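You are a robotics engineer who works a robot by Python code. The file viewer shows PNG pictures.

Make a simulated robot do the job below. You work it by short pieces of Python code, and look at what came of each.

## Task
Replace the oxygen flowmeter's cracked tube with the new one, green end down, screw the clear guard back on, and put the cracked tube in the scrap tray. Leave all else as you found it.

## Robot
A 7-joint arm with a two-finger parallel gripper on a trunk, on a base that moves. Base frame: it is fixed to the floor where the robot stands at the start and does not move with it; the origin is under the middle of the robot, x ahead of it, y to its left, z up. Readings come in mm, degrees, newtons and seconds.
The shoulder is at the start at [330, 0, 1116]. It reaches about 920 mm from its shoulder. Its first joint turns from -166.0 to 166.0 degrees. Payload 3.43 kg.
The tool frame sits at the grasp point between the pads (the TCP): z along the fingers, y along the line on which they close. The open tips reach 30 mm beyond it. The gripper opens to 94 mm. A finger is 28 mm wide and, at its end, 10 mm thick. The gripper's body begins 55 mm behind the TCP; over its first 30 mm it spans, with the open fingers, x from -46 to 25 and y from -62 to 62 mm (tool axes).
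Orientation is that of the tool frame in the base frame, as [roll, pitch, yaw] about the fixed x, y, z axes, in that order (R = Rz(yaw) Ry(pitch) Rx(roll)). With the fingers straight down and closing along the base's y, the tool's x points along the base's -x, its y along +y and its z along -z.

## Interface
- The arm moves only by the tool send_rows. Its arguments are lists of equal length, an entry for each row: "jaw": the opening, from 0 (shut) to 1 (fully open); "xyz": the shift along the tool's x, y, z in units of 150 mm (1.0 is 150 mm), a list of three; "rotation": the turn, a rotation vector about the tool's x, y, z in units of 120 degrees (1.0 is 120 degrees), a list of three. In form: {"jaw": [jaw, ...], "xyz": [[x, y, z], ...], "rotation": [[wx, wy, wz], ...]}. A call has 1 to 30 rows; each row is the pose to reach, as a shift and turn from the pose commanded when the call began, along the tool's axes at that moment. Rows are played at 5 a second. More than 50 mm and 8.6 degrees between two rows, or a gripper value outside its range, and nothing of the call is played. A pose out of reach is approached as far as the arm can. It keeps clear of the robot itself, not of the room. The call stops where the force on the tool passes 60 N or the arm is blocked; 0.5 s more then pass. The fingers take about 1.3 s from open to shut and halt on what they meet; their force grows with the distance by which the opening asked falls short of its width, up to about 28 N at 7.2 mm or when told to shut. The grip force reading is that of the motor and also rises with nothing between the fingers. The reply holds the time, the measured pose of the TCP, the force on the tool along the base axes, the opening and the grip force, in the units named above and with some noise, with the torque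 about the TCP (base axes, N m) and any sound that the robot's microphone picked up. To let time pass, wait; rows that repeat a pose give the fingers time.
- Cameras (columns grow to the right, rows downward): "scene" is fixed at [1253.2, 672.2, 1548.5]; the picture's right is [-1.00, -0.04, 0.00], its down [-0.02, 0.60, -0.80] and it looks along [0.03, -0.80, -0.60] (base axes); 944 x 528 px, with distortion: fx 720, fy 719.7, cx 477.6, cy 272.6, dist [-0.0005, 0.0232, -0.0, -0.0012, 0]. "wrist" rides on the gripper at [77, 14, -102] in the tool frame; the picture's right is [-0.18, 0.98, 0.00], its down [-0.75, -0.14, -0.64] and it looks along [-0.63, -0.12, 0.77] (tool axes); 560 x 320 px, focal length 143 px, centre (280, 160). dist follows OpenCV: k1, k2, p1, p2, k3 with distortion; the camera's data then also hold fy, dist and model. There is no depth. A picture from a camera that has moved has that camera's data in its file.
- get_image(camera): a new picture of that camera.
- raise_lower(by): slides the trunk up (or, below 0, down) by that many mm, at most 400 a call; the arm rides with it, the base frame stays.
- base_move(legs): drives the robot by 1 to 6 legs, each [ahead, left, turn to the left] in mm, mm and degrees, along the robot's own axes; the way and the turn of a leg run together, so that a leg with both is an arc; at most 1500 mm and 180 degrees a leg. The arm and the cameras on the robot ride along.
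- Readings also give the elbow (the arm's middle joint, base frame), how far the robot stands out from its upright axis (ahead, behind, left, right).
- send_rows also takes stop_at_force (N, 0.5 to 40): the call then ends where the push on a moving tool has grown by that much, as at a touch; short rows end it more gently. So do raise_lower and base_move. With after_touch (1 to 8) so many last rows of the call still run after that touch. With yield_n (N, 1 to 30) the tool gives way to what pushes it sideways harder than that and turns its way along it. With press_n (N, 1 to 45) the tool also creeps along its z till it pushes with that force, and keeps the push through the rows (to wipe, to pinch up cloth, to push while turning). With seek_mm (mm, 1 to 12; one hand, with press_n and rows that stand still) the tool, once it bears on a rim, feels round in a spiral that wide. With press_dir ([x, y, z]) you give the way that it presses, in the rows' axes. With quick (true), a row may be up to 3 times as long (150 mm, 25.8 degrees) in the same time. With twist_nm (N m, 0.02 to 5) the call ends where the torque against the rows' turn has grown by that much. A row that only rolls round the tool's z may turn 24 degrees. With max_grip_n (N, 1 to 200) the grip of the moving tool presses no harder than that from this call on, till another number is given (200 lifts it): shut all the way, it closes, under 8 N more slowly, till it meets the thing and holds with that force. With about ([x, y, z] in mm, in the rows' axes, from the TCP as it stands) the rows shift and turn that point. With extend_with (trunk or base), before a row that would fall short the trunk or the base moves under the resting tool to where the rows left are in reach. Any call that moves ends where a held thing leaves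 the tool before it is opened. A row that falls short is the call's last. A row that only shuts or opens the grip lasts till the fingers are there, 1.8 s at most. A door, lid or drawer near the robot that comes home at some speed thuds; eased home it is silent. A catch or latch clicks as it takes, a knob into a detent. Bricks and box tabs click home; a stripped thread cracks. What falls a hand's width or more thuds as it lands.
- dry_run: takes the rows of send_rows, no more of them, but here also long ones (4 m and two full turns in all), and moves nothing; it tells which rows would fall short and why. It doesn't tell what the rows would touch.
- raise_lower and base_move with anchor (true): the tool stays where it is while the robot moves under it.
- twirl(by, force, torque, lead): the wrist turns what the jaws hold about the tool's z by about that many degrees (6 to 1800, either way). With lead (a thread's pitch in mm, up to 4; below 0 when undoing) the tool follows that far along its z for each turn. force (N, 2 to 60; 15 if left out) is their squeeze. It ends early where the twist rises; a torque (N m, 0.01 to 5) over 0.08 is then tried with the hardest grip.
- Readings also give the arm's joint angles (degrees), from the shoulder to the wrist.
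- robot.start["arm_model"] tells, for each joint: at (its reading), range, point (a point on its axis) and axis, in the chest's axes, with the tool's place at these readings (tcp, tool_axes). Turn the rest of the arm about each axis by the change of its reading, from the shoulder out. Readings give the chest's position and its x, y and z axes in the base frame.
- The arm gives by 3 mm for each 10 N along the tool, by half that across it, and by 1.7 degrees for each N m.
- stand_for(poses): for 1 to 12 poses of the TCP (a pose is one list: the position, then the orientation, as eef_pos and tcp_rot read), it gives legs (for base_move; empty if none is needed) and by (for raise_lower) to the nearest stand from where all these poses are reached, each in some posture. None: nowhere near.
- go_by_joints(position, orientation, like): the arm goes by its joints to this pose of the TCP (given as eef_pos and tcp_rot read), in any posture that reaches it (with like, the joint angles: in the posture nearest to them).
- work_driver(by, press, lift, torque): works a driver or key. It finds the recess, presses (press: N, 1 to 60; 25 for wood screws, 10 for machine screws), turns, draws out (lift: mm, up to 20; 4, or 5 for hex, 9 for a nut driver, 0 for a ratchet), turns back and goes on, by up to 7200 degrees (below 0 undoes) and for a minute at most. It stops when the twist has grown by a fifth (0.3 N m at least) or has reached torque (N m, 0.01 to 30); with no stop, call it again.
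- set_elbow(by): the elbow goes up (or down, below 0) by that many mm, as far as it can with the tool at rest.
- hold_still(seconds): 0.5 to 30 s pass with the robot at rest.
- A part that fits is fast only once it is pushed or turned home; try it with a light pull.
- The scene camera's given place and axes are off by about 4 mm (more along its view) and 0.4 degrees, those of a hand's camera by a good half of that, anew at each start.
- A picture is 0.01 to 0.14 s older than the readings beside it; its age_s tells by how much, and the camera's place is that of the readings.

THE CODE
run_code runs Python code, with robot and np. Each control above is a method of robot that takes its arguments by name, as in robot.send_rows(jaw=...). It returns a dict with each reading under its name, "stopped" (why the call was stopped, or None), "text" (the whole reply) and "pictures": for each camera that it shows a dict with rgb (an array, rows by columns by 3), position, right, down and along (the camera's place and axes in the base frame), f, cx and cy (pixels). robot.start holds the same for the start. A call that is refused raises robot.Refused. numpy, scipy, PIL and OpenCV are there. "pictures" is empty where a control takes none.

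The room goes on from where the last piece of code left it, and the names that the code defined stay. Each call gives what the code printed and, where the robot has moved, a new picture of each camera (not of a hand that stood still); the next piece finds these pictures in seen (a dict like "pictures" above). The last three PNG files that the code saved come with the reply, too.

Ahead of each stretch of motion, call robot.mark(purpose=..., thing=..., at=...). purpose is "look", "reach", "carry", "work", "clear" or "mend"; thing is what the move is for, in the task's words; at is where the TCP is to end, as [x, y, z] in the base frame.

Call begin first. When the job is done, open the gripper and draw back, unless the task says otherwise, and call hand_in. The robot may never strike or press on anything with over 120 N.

Request:
begin()

```text
The code runs in /workdir/runs/start0.
time: 0.0
eef_pos: [404.5, -244.8, 956.1]
tcp_rot: [-180.0, 0.0, -179.9]
wrist_force: [-0.5, -0.4, 0.1]
torque: [0.0, 0.02, 0.01]
gripper_width: 93.9
finger_force: 0.1
joint angles: [12.8, 73.0, 71.0, 138.1, -92.3, -115.2, -148.5]
elbow: [670.5, -114.9, 1017.7]
trunk travel left (down, up): [-311.0, 299.0]
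robot x, y, heading: [2.4, 0.7, -0.2]
stands out: [753.0, 450.0, 290.0, 354.0]
chest position: [330.2, 0.1, 1115.7]
chest axes: [[1.0, 0.0, -0.0002], [0.0, 1.0, 0.0], [0.0002, 0.0, 1.0]]
at 0 s; pictures: scene, wrist
```

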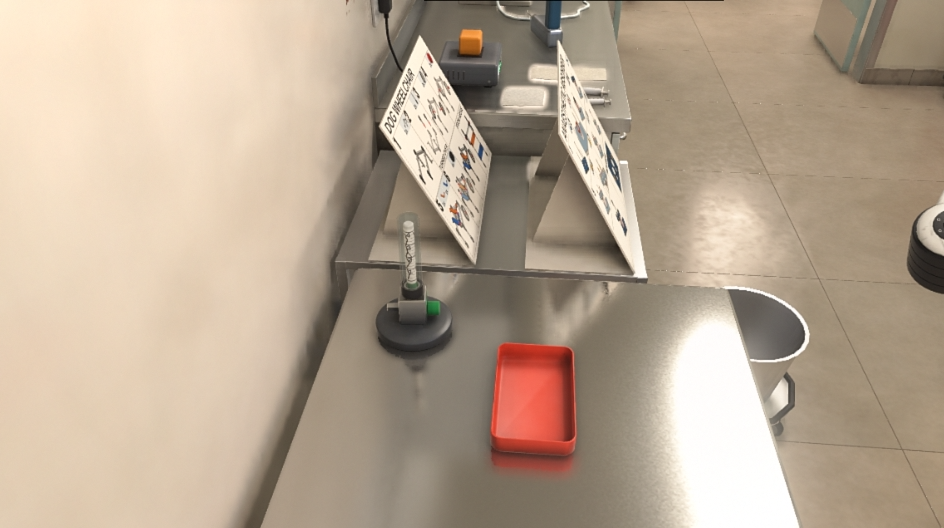

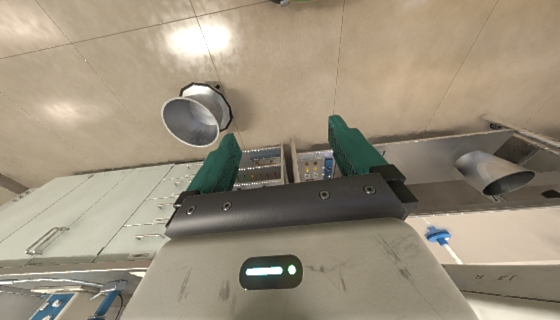

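```python
import numpy as np, cv2
from PIL import Image
s=robot.start
print([k for k in s])
for k,v in s.items():
    if k not in('pictures','text'): print(k,v)
for c,p in s['pictures'].items():
    print(c,{k:v for k,v in p.items() if k!='rgb'})
sc=s['pictures']['scene']['rgb']; wr=s['pictures']['wrist']['rgb']
Image.fromarray(sc).resize((1888,1056),Image.LANCZOS).save('a.png')
Image.fromarray(sc[190:380,340:500]).resize((960,1140),Image.BICUBIC).save('b.png')
Image.fromarray(wr).resize((1680,960),Image.LANCZOS).save('c.png')
```

```text
['stopped', 'text', 'time', 'eef_pos', 'tcp_rot', 'wrist_force', 'torque', 'gripper_width', 'finger_force', 'joint angles', 'elbow', 'trunk travel left (down, up)', 'robot x, y, heading', 'stands out', 'chest position', 'chest axes', 'pictures', 'arm_model']
stopped None
time 0.0
eef_pos [404.5, -244.8, 956.1]
tcp_rot [-180.0, 0.0, -179.9]
wrist_force [-0.5, -0.4, 0.1]
torque [0.0, 0.02, 0.01]
gripper_width 93.9
finger_force 0.1
joint angles [12.8, 73.0, 71.0, 138.1, -92.3, -115.2, -148.5]
elbow [670.5, -114.9, 1017.7]
trunk travel left (down, up) [-311.0, 299.0]
robot x, y, heading [2.4, 0.7, -0.2]
stands out [753.0, 450.0, 290.0, 354.0]
chest position [330.2, 0.1, 1115.7]
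chest axes [[1.0, 0.0, -0.0002], [0.0, 1.0, 0.0], [0.0002, 0.0, 1.0]]
arm_model {'at': [12.76, 73.03, 70.99, 138.06, -92.33, -115.17, -148.48], 'range': [[-164.0, 164.0], [-66.0, 124.0], [-147.0, 147.0], [2.0, 147.0], [-164.0, 164.0], [-115.0, 115.0], [-172.0, 172.0]], 'point': [[-0.2, 0.0, 100.3], [-0.2, 0.0, 0.3], [103.6, -23.5, -32.2], [341.6, -113.7, -96.2], [280.5, -195.2, -50.1], [74.1, -245.9, 45.0], [74.1, -245.9, -25.0]], 'axis': [[0.0002, 0.0, -1.0], [-0.2209, -0.9753, 0.0], [0.9329, -0.2113, -0.2916], [-0.3409, -0.2567, -0.9044], [-0.7716, -0.4731, 0.4251], [-0.5227, 0.8525, -0.0001], [0.0001, 0.0, -1.0]], 'slides': [False, False, False, False, False, False, False], 'tcp': [74.1, -245.9, -160.0], 'tool_axes': [[-1.0, 0.0, -0.0001], [0.0, 1.0, 0.0], [0.0001, 0.0, -1.0]]}
scene {'position': array([1253.2,  672.2, 1548.5]), 'right': array([-0.9992, -0.0394,  0.    ]), 'down': array([-0.0235,  0.5969, -0.802 ]), 'along': array([ 0.0316, -0.8013, -0.5974]), 'f': 720.0, 'cx': 477.6, 'cy': 272.6, 'fy': 719.7, 'dist': array([-0.0005,  0.0232, -0.    , -0.0012,  0.    ]), 'model': 'radial', 'age_s': 0.102}
wrist {'position': array([ 327.4, -231.3, 1058.3]), 'right': array([ 1.851e-01,  9.827e-01, -2.000e-04]), 'down': array([ 0.7527, -0.1417,  0.643 ]), 'along': array([ 0.6318, -0.1192, -0.7659]), 'f': 142.9, 'cx': 280.0, 'cy': 160.0, 'age_s': 0.095}
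at 0 s; pictures: a.png, b.png, c.png
```

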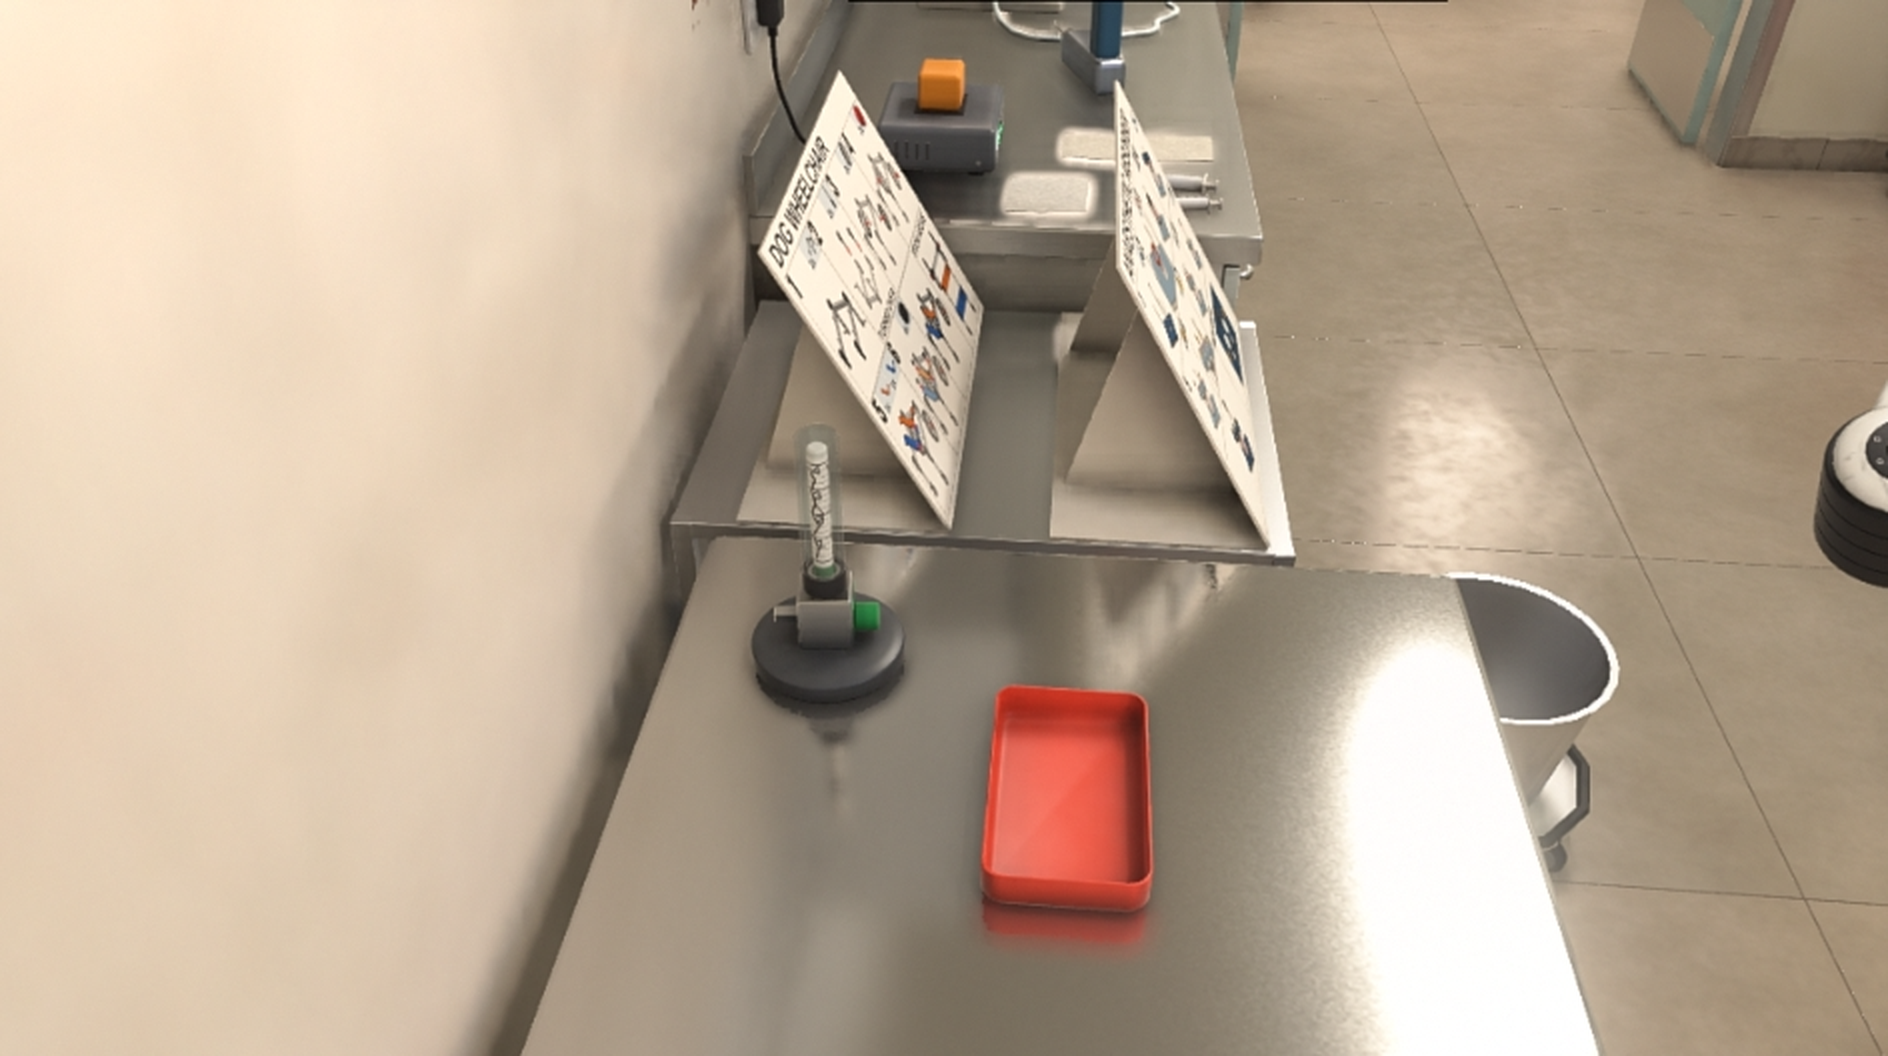

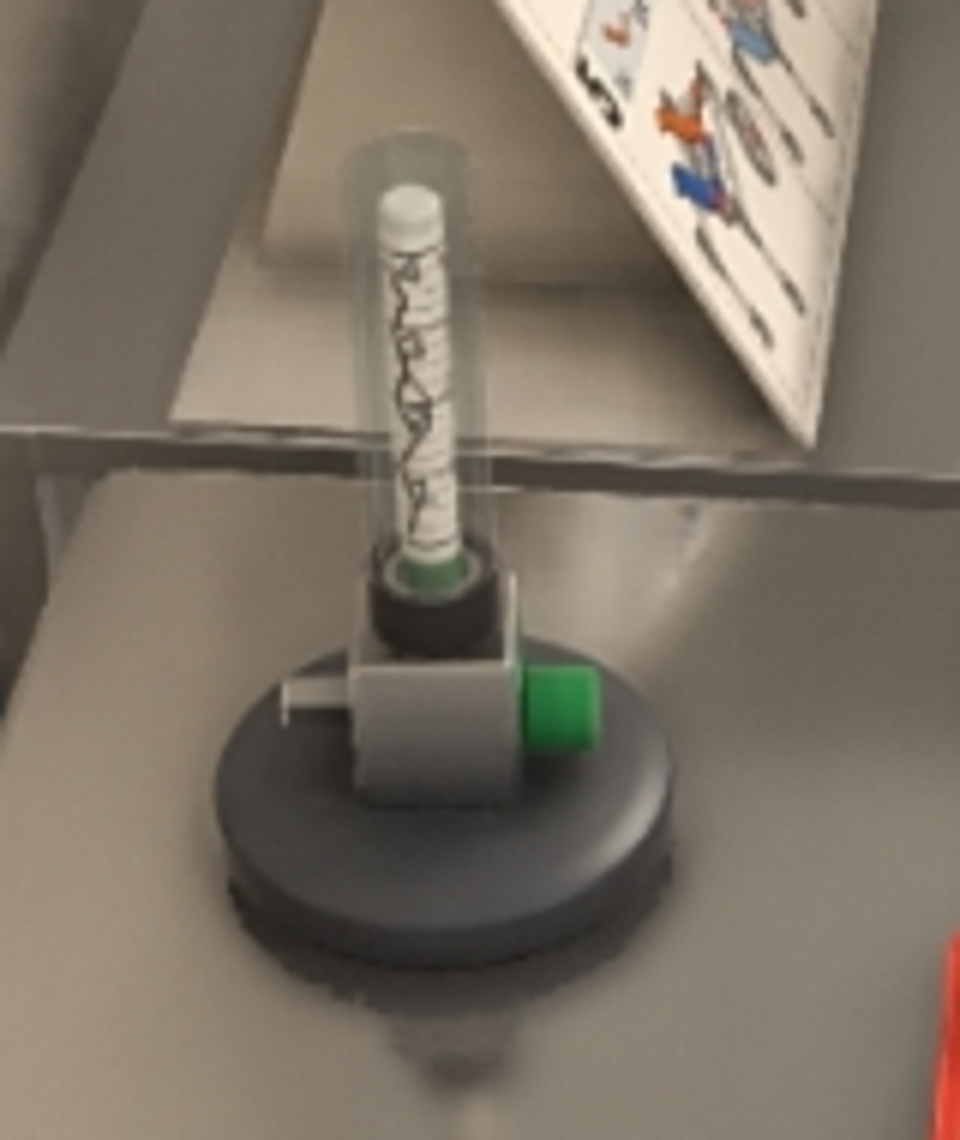

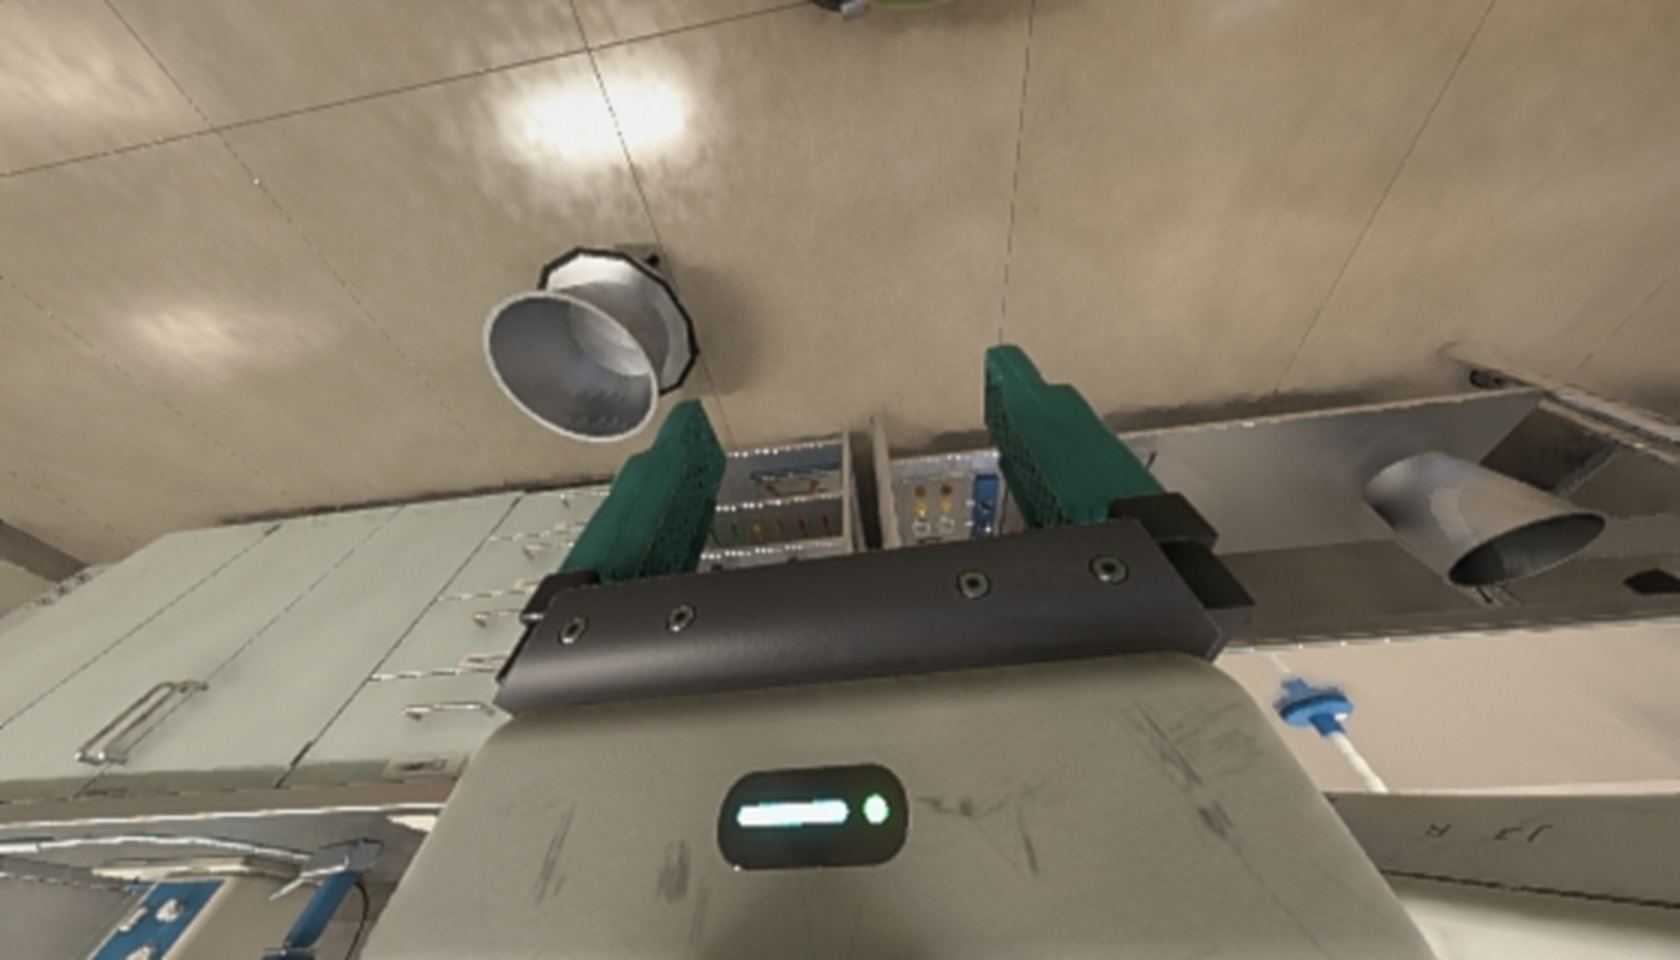

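```python
from scipy.spatial.transform import Rotation as Rot
def ray(p,u,v):
    fy=p.get('fy',p['f'])
    if 'dist' in p and p['dist'] is not None:
        K=np.array([[p['f'],0,p['cx']],[0,fy,p['cy']],[0,0,1]])
        x,y=cv2.undistortPoints(np.array([[[u,v]]],float),K,np.array(p['dist'],float))[0,0]
    else:
        x,y=(u-p['cx'])/p['f'],(v-p['cy'])/fy
    d=np.array(p['right'])*x+np.array(p['down'])*y+np.array(p['along'])
    return np.array(p['position'],float),d/np.linalg.norm(d)
def onz(p,u,v,z):
    o,d=ray(p,u,v); return o+d*(z-o[2])/d[2]
def onax(p,u,v,ax,val):
    o,d=ray(p,u,v); return o+d*(val-o[ax])/d[ax]
def proj(p,P):
    P=np.atleast_2d(np.array(P,float))-p['position']
    x=P@p['right'];y=P@p['down'];z=P@p['along']
    x=x/z;y=y/z
    if 'dist' in p and p['dist'] is not None:
        k1,k2,p1,p2,k3=p['dist'];r2=x*x+y*y
        k=1+k1*r2+k2*r2**2+k3*r2**3
        x,y=x*k+2*p1*x*y+p2*(r2+2*x*x),y*k+p1*(r2+2*y*y)+2*p2*x*y
    return np.squeeze(np.stack([p['cx']+p['f']*x,p['cy']+p.get('fy',p['f'])*y],-1))
def tri(rays):
    A=np.zeros((3,3));b=np.zeros(3)
    for o,d in rays:
        M=np.eye(3)-np.outer(d,d);A+=M;b+=M@o
    X=np.linalg.solve(A,b)
    return X,[np.linalg.norm(np.cross(X-o,d)) for o,d in rays]
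def virt(p,along,f=500,W=1600,H=1000,up=(0,0,1),rgb=None):
    a=np.array(along,float);a/=np.linalg.norm(a)
    r=np.cross(a,up);r/=np.linalg.norm(r);d=np.cross(a,r)
    u,v=np.meshgrid(np.arange(W)-W/2,np.arange(H)-H/2)
    D=u[...,None]*r+v[...,None]*d+f*a
    z=D@p['along'];z=np.where(z>1e-6,z,1e-6)
    mx=(p['cx']+p['f']*(D@p['right'])/z).astype('f4');my=(p['cy']+p['f']*(D@p['down'])/z).astype('f4')
    im=cv2.remap(p['rgb'] if rgb is None else rgb,mx,my,cv2.INTER_CUBIC)
    return dict(rgb=im,position=p['position'],right=r,down=d,along=a,f=f,cx=W/2,cy=H/2)
def save(im,n): Image.fromarray(np.ascontiguousarray(im)).save(n)
def avg(cam,n=6):
    ps=[robot.get_image(camera=cam)['pictures'][cam] for _ in range(n)]
    p=dict(ps[-1]);p['rgb']=np.mean([q['rgb'].astype(float) for q in ps],0).round().astype('u1');return p
def crop(p,u0,v0,u1,v1,k,n):
    save(cv2.resize(p['rgb'][v0:v1,u0:u1],None,fx=k,fy=k,interpolation=cv2.INTER_CUBIC),n)
S0=avg('scene');W0=avg('wrist')
V=virt(W0,[1,0.2,-0.5],f=500,W=1800,H=1100);save(V['rgb'],'a.png')
for z in (800,850,900):
    print(z,[onz(S0,*uv,z).round() for uv in [(414,330),(355,269),(727,288),(800,527),(261,527),(533,452)]])
```

```text
800 [array([1387., -177.,  800.]), array([1508., -334.,  800.]), array([ 869., -305.,  800.]), array([893., 155., 800.]), array([1528.,  180.,  800.]), array([1205.,   57.,  800.])]
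850 [array([1378., -120.,  850.]), array([1491., -267.,  850.]), array([ 895., -240.,  850.]), array([917., 190., 850.]), array([1510.,  213.,  850.]), array([1208.,   98.,  850.])]
900 [array([1369.,  -63.,  900.]), array([1474., -199.,  900.]), array([ 920., -174.,  900.]), array([941., 224., 900.]), array([1491.,  246.,  900.]), array([1212.,  139.,  900.])]
at 0 s; pictures: a.png
```

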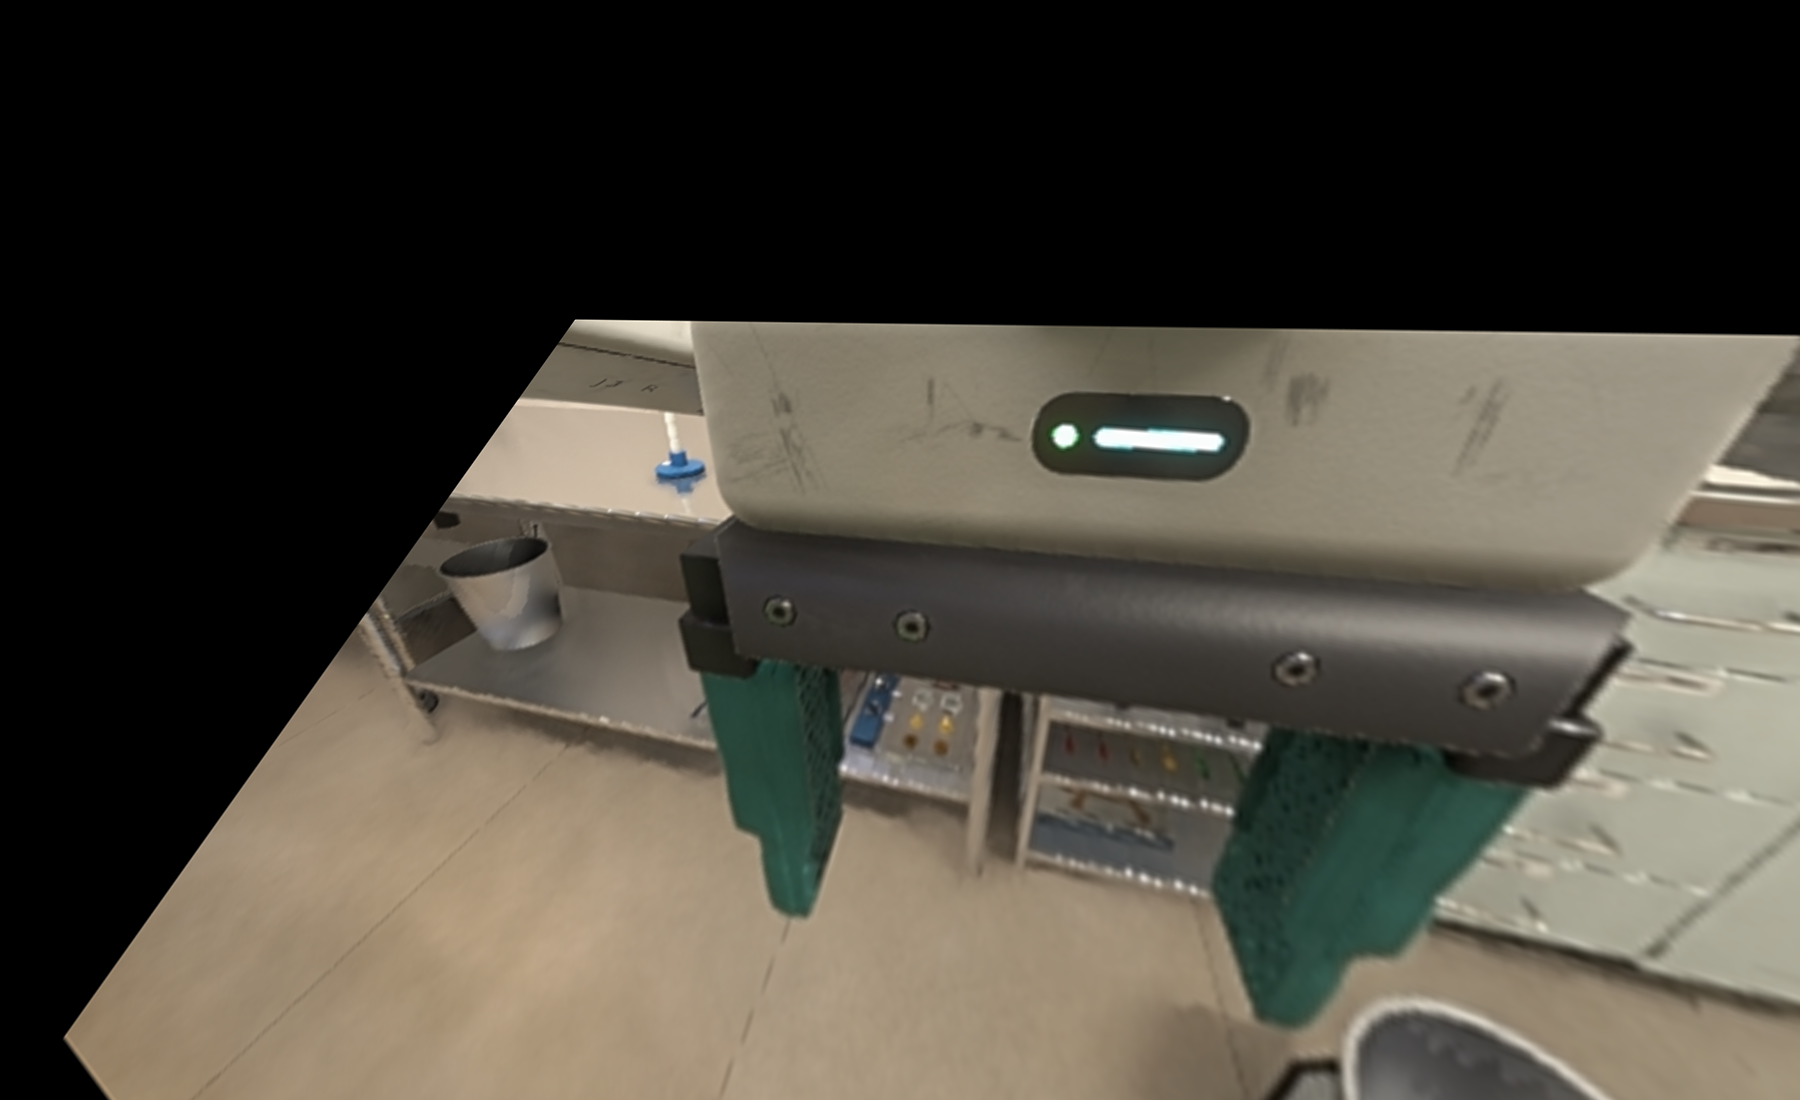

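```python
V=virt(W0,[1,0.85,-0.4],f=1300,W=1200,H=900);save(V['rgb'],'a.png')
V0=virt(W0,[1,0.2,-0.5],f=500,W=1800,H=1100)
for z in (780,800,820,850,880,900):
    print(z,'scene edge',[onz(S0,*uv,z).round() for uv in [(727,288),(800,527)]],'wrist edge',[onz(V0,*uv,z).round() for uv in [(455,494),(720,520)]],'holder',onz(V0,680,470,z+5).round())
print('legs',[onz(V0,*uv,0).round() for uv in [(432,740),(975,872),(1020,866)]])
print('bucket',[onz(W0,u/3,v/3,z).round() for u,v,z in [(570,365,350),(620,320,80)]], onz(S0,750,325,350).round())
V=virt(W0,[0.2,0,-1],f=400,W=1600,H=1000,up=(1,0,0));save(V['rgb'],'b.png')
```

```text
780 scene edge [array([ 859., -331.,  780.]), array([883., 141., 780.])] wrist edge [array([945., 636., 780.]), array([929., 154., 780.])] holder [1123.  341.  785.]
800 scene edge [array([ 869., -305.,  800.]), array([893., 155., 800.])] wrist edge [array([901., 574., 800.]), array([886., 126., 800.])] holder [1065.  299.  805.]
820 scene edge [array([ 879., -279.,  820.]), array([902., 169., 820.])] wrist edge [array([857., 511., 820.]), array([843.,  98., 820.])] holder [1006.  258.  825.]
850 scene edge [array([ 895., -240.,  850.]), array([917., 190., 850.])] wrist edge [array([790., 418., 850.]), array([778.,  57., 850.])] holder [919. 195. 855.]
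880 scene edge [array([ 910., -200.,  880.]), array([931., 210., 880.])] wrist edge [array([723., 324., 880.]), array([713.,  15., 880.])] holder [832. 132. 885.]
900 scene edge [array([ 920., -174.,  900.]), array([941., 224., 900.])] wrist edge [array([679., 262., 900.]), array([670., -12., 900.])] holder [774.  90. 905.]
legs [array([1049., 1206.,    0.]), array([ 984., -259.,    0.]), array([1015., -351.,    0.])]
bucket [array([ 564., -760.,  350.]), array([ 576., -786.,   80.])] [ 616. -740.  350.]
at 0 s; pictures: a.png, b.png
```

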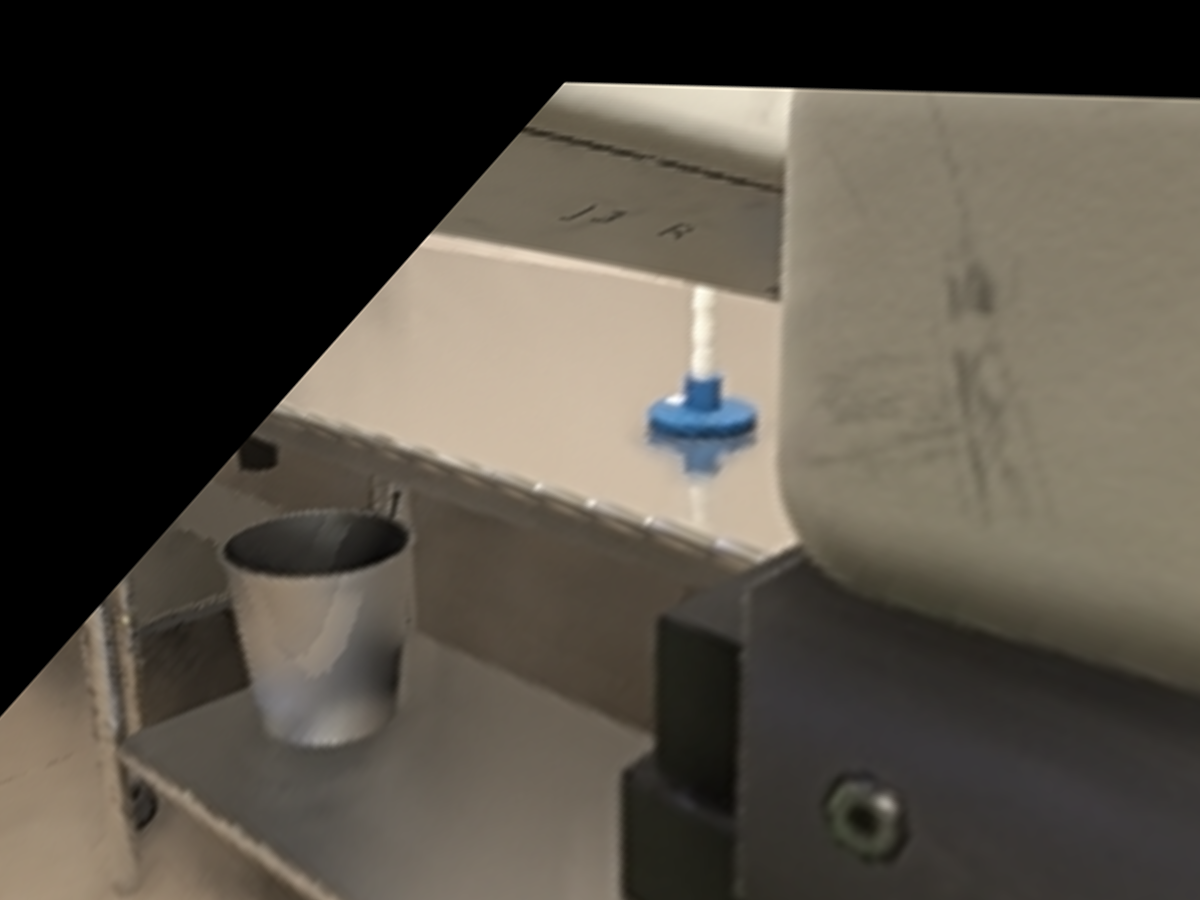

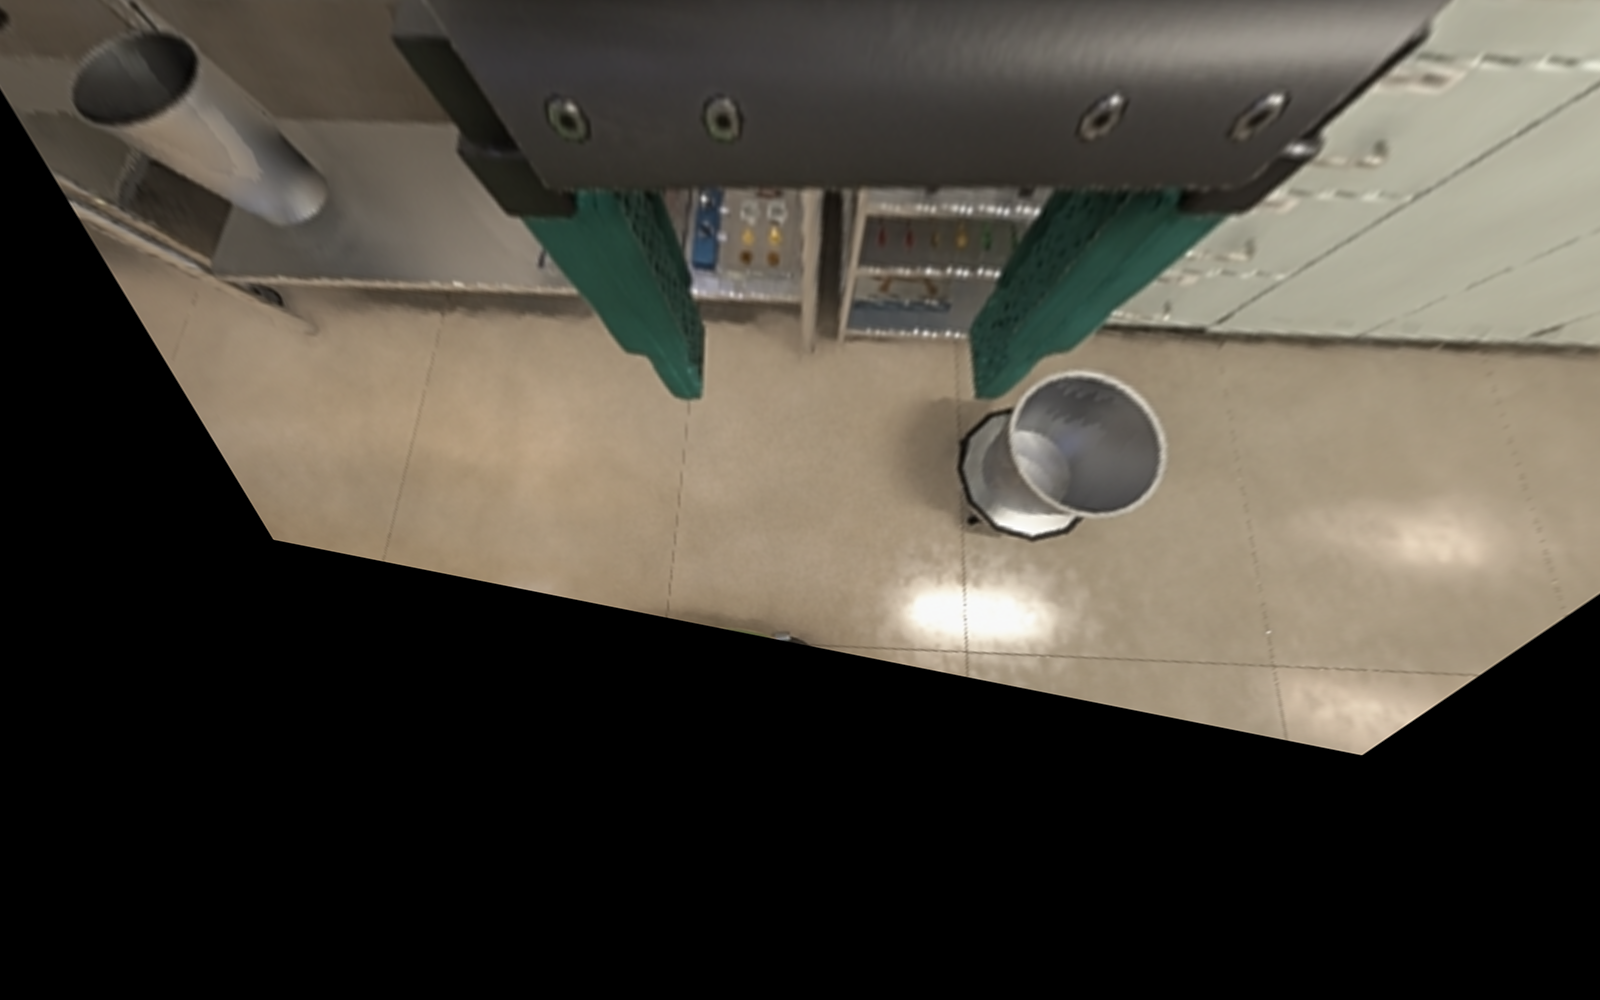

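```python
ZT=798
crop(S0,370,205,460,360,8,'a.png')
fb=onz(S0,413.3,351,ZT);print('front bottom',fb)
o=S0['position'];d=fb[:2]-o[:2];d/=np.linalg.norm(d)
c=fb[:2]+60*d;print('centre',c)
for n,uv in dict(guardtop=(340+411/6,190+160/6),tubetop=(340+410/6,190+203/6),collartop=(340+433/6,190+570/6),collarbot=(340+436/6,190+620/6),disctop=(340+445/6,190+785/6)).items():
    P=onax(S0,uv[0]-.5,uv[1]-.5,1,c[1]);print(n,P.round(1),'mm/px',((P-o)@S0['along']/720).round(3))
print('tray',[onz(S0,u/2,v/2,ZT+30).round() for u,v in [(997,686),(1148,693),(1154,882),(982,873)]],onz(S0,1065/2,908/2,ZT))
D=[-180,0,-180]
for poses in ([[1385,-160,990]+D,[1385,-160,1180]+D,[1200,-20,850]+D,[1070,305,930]+D,[1070,305,1080]+D],):
    r=robot.stand_for(poses=poses);print(r['text'])
```

```text
front bottom [1382.78520169 -130.93927668  798.        ]
centre [1392.34249838 -190.17320345]
guardtop [1386.  -190.2 1002.5] mm/px 1.419
tubetop [1386.9 -190.2  990.4] mm/px 1.429
collartop [1387.5 -190.2  880.1] mm/px 1.52
collarbot [1387.6 -190.2  863.9] mm/px 1.534
disctop [1388.2 -190.2  808.6] mm/px 1.58
tray [array([1254., -121.,  828.]), array([1142., -118.,  828.]), array([1150.,   60.,  828.]), array([1260.,   57.,  828.])] [1205.70123342   58.47944022  798.        ]
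legs: [[525.0, -75.0, 0.0]]
by: 100.0
at 0 s; pictures: scene, wrist, a.png
```

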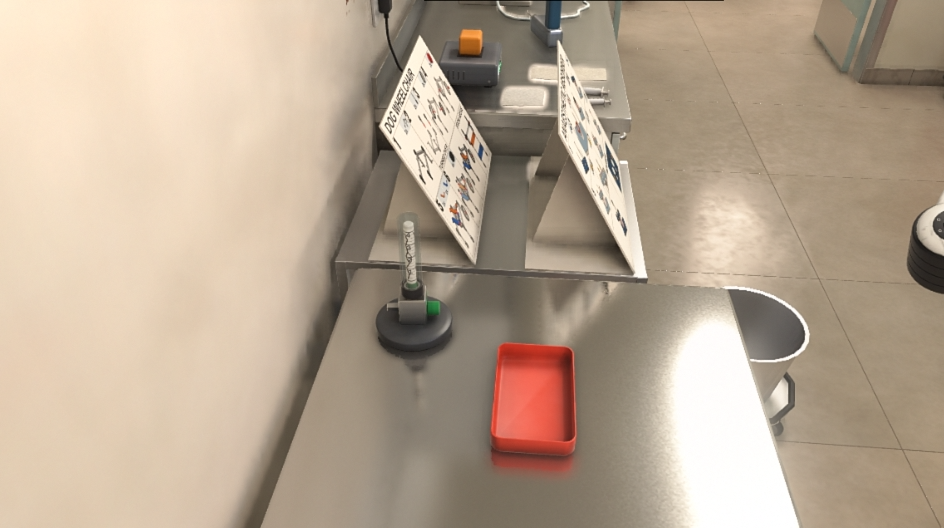

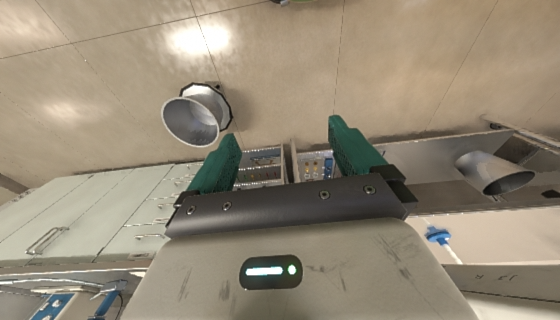

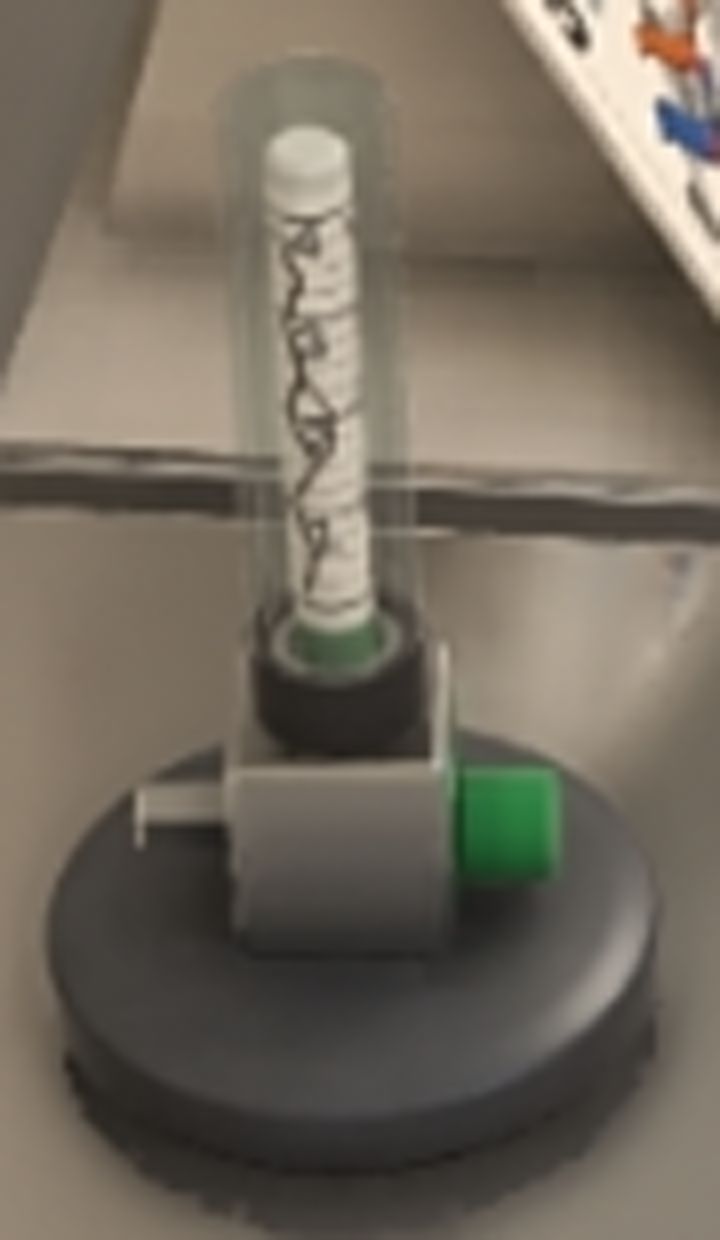

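```python
from scipy.optimize import least_squares
AM=robot.start['arm_model'];Q0=np.array(AM['at']);RG=np.array(AM['range'])
def fk(q):
    R=np.eye(3);t=np.zeros(3);pts=[]
    for i in range(7):
        p=np.array(AM['point'][i]);a=np.array(AM['axis'][i]);a=a/np.linalg.norm(a)
        pts.append(R@p+t)
        Ri=Rot.from_rotvec(a*np.radians(q[i]-Q0[i])).as_matrix()
        t=R@(p-Ri@p)+t;R=R@Ri
    return R@np.array(AM['tcp'])+t,R@np.array(AM['tool_axes']).T,np.array(pts)
def ik(P,R,chest,q0,w=0.05,wm=0.01):
    mid=RG.mean(1)
    def f(q):
        p,r,_=fk(q)
        return np.r_[p+chest-P,Rot.from_matrix(r@R.T).as_rotvec()*300,w*(q-q0),wm*(q-mid)]
    s=least_squares(f,np.clip(q0,RG[:,0]+.5,RG[:,1]-.5),bounds=(RG[:,0],RG[:,1]))
    return s.x,np.linalg.norm(s.fun[:6])
RD=np.diag([-1.,1,-1])
def Rz(a): return Rot.from_euler('z',a,degrees=True).as_matrix()
def Ry(a): return Rot.from_euler('y',a,degrees=True).as_matrix()
def Rx(a): return Rot.from_euler('x',a,degrees=True).as_matrix()
def eul(R): return Rot.from_matrix(R).as_euler('xyz',degrees=True)
def mat(e): return Rot.from_euler('xyz',e,degrees=True).as_matrix()
np.set_printoptions(suppress=True,precision=2,linewidth=150)
def simpath(chest,wps,q,n=8):
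    P,R,_=fk(q);P=P+chest
    for name,P1,R1 in wps:
        P1=np.array(P1,float);rv=Rot.from_matrix(R1@R.T).as_rotvec();em=0
        for s in np.linspace(0,1,n+1)[1:]:
            q,e=ik(P+(P1-P)*s,Rot.from_rotvec(rv*s).as_matrix()@R,chest,q);em=max(em,e)
        P,R=P1,R1
        print(name,q.round(),'err',round(em,1),'elbow',(fk(q)[2][3]+chest).round())
    return q
for chest in ([840,0,1316],[840,50,1366]):
    chest=np.array(chest,float);print(chest)
    simpath(chest,[('above',[1387,-190,1070],RD),('grip',[1387,-190,990],RD),('lift',[1387,-190,1140],RD),('park',[1380,0,945],RD),
     ('tube',[1387,-190,965],Rz(-60)@Ry(-50)@RD),('tray',[1200,-60,840],Rz(-80)@Ry(40)@RD),('new',[1070,305,930],RD),('ins',[1387,-190,1000],RD)],Q0)
```

```text
[ 840.    0. 1316.]
above [ -17.   73.   70.   71.  -67. -102.  -48.] err 0.0 elbow [1193.   72. 1219.]
grip [ -15.   60.   61.   69.  -51. -102.  -42.] err 0.0 elbow [1168.   55. 1148.]
lift [ -13.   72.   55.   72.  -59. -115.  -46.] err 0.0 elbow [1197.   52. 1223.]
park [ -38.   49.   58.   78.  -42. -105.  -21.] err 0.0 elbow [1092.  155. 1090.]
tube [-36.  31.  54.  88. -57. -66.  41.] err 0.0 elbow [1027.   97. 1009.]
tray [ -28.   57.  104.   86.  -47. -115.   14.] err 0.0 elbow [1128.  109. 1106.]
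new [-115.   62.   97.  109.  -61.  -93.    5.] err 0.0 elbow [ 739.  310. 1136.]
ins [ -15.   62.   63.   70.  -53. -102.  -43.] err 0.0 elbow [1172.   57. 1156.]
[ 840.   50. 1366.]
above [-10.  70.  71.  64. -64. -97. -49.] err 0.0 elbow [1193.   77. 1251.]
grip [ -7.  58.  60.  60. -48. -96. -42.] err 0.0 elbow [1167.   58. 1187.]
lift [  -4.   64.   46.   68.  -46. -115.  -43.] err 0.0 elbow [1187.   49. 1230.]
park [ -28.   41.   48.   75.  -30. -104.  -19.] err 0.0 elbow [1085.  150. 1104.]
tube [-24.  26.  46.  81. -52. -61.  45.] err 0.0 elbow [1021.  103. 1045.]
tray [ -19.   46.   93.   74.  -35. -115.   20.] err 0.0 elbow [1105.  101. 1109.]
new [-116.   56.  104.  112.  -53.  -91.    0.] err 0.0 elbow [ 740.  338. 1151.]
ins [ -7.  58.  58.  61. -46. -98. -42.] err 0.0 elbow [1166.   57. 1185.]
at 0 s; pictures: none, as the robot has not moved
```

```python
def show(r):
    print({k:r[k] for k in ('stopped','time','eef_pos','tcp_rot','wrist_force','torque','gripper_width','finger_force','joint angles','elbow') if k in r})
robot.mark(purpose='reach',thing='clear guard',at=[914,-245,1156])
r=robot.raise_lower(by=200);show(r)
r=robot.base_move(legs=[[510,0,0]]);print(r['text'])
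```

```text
{'stopped': None, 'time': 3.0, 'eef_pos': [405.3, -246.1, 1154.9], 'tcp_rot': [-180.0, -0.1, -179.9], 'wrist_force': [-0.9, -0.5, 0.7], 'torque': [-0.01, -0.02, 0.01], 'gripper_width': 93.9, 'finger_force': 0.0, 'joint angles': [12.6, 73.0, 71.3, 138.0, -92.1, -115.0, -148.2], 'elbow': [672.5, -117.2, 1220.3]}
time: 7.6
eef_pos: [918.6, -243.1, 1155.9]
tcp_rot: [-179.9, -0.2, -179.7]
wrist_force: [0.0, 0.6, -0.5]
torque: [0.0, 0.01, -0.03]
gripper_width: 93.9
finger_force: 0.0
joint angles: [12.7, 73.1, 71.1, 138.0, -92.3, -115.0, -148.4]
elbow: [1185.1, -111.0, 1222.5]
trunk travel left (down, up): [-512.0, 98.0]
robot x, y, heading: [514.1, 1.5, 0.2]
stands out: [754.0, 449.0, 290.0, 355.0]
chest position: [843.4, 1.6, 1316.9]
chest axes: [[1.0, 0.0031, -0.0004], [-0.0031, 1.0, 0.0], [0.0004, 0.0, 1.0]]
at 8 s; pictures: scene, wrist
```

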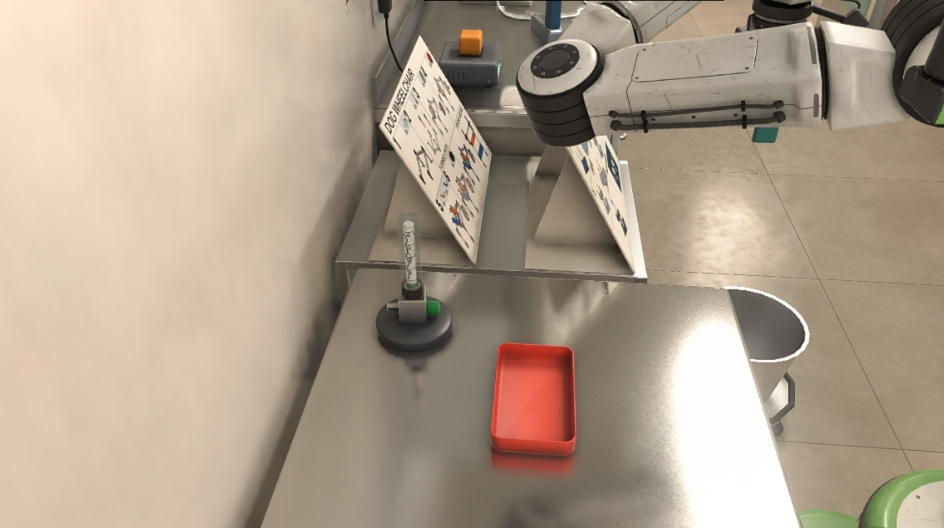

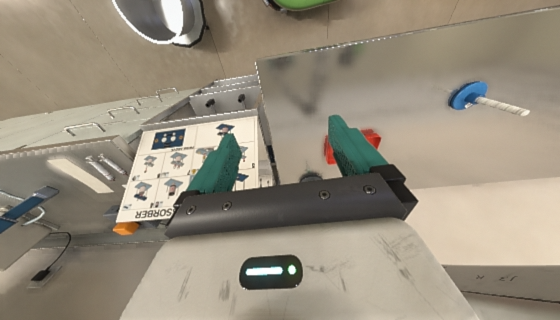

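```python
W1=avg('wrist')
V1=virt(W1,np.array([1070,305,860])-W1['position'],f=2500,W=800,H=900);save(V1['rgb'],'a.png')
Vb=virt(W1,[1,-0.3,-1],f=600,W=1600,H=1000);save(Vb['rgb'],'b.png')
def state(n=4):
    rs=[robot.get_image(camera='wrist') for _ in range(n)]
    return rs
rs=state(3);print(rs[0]['text']);print(rs[0].keys())
```

```text
taken
dict_keys(['stopped', 'text', 'taken', 'pictures'])
at 8 s; pictures: a.png, b.png
```

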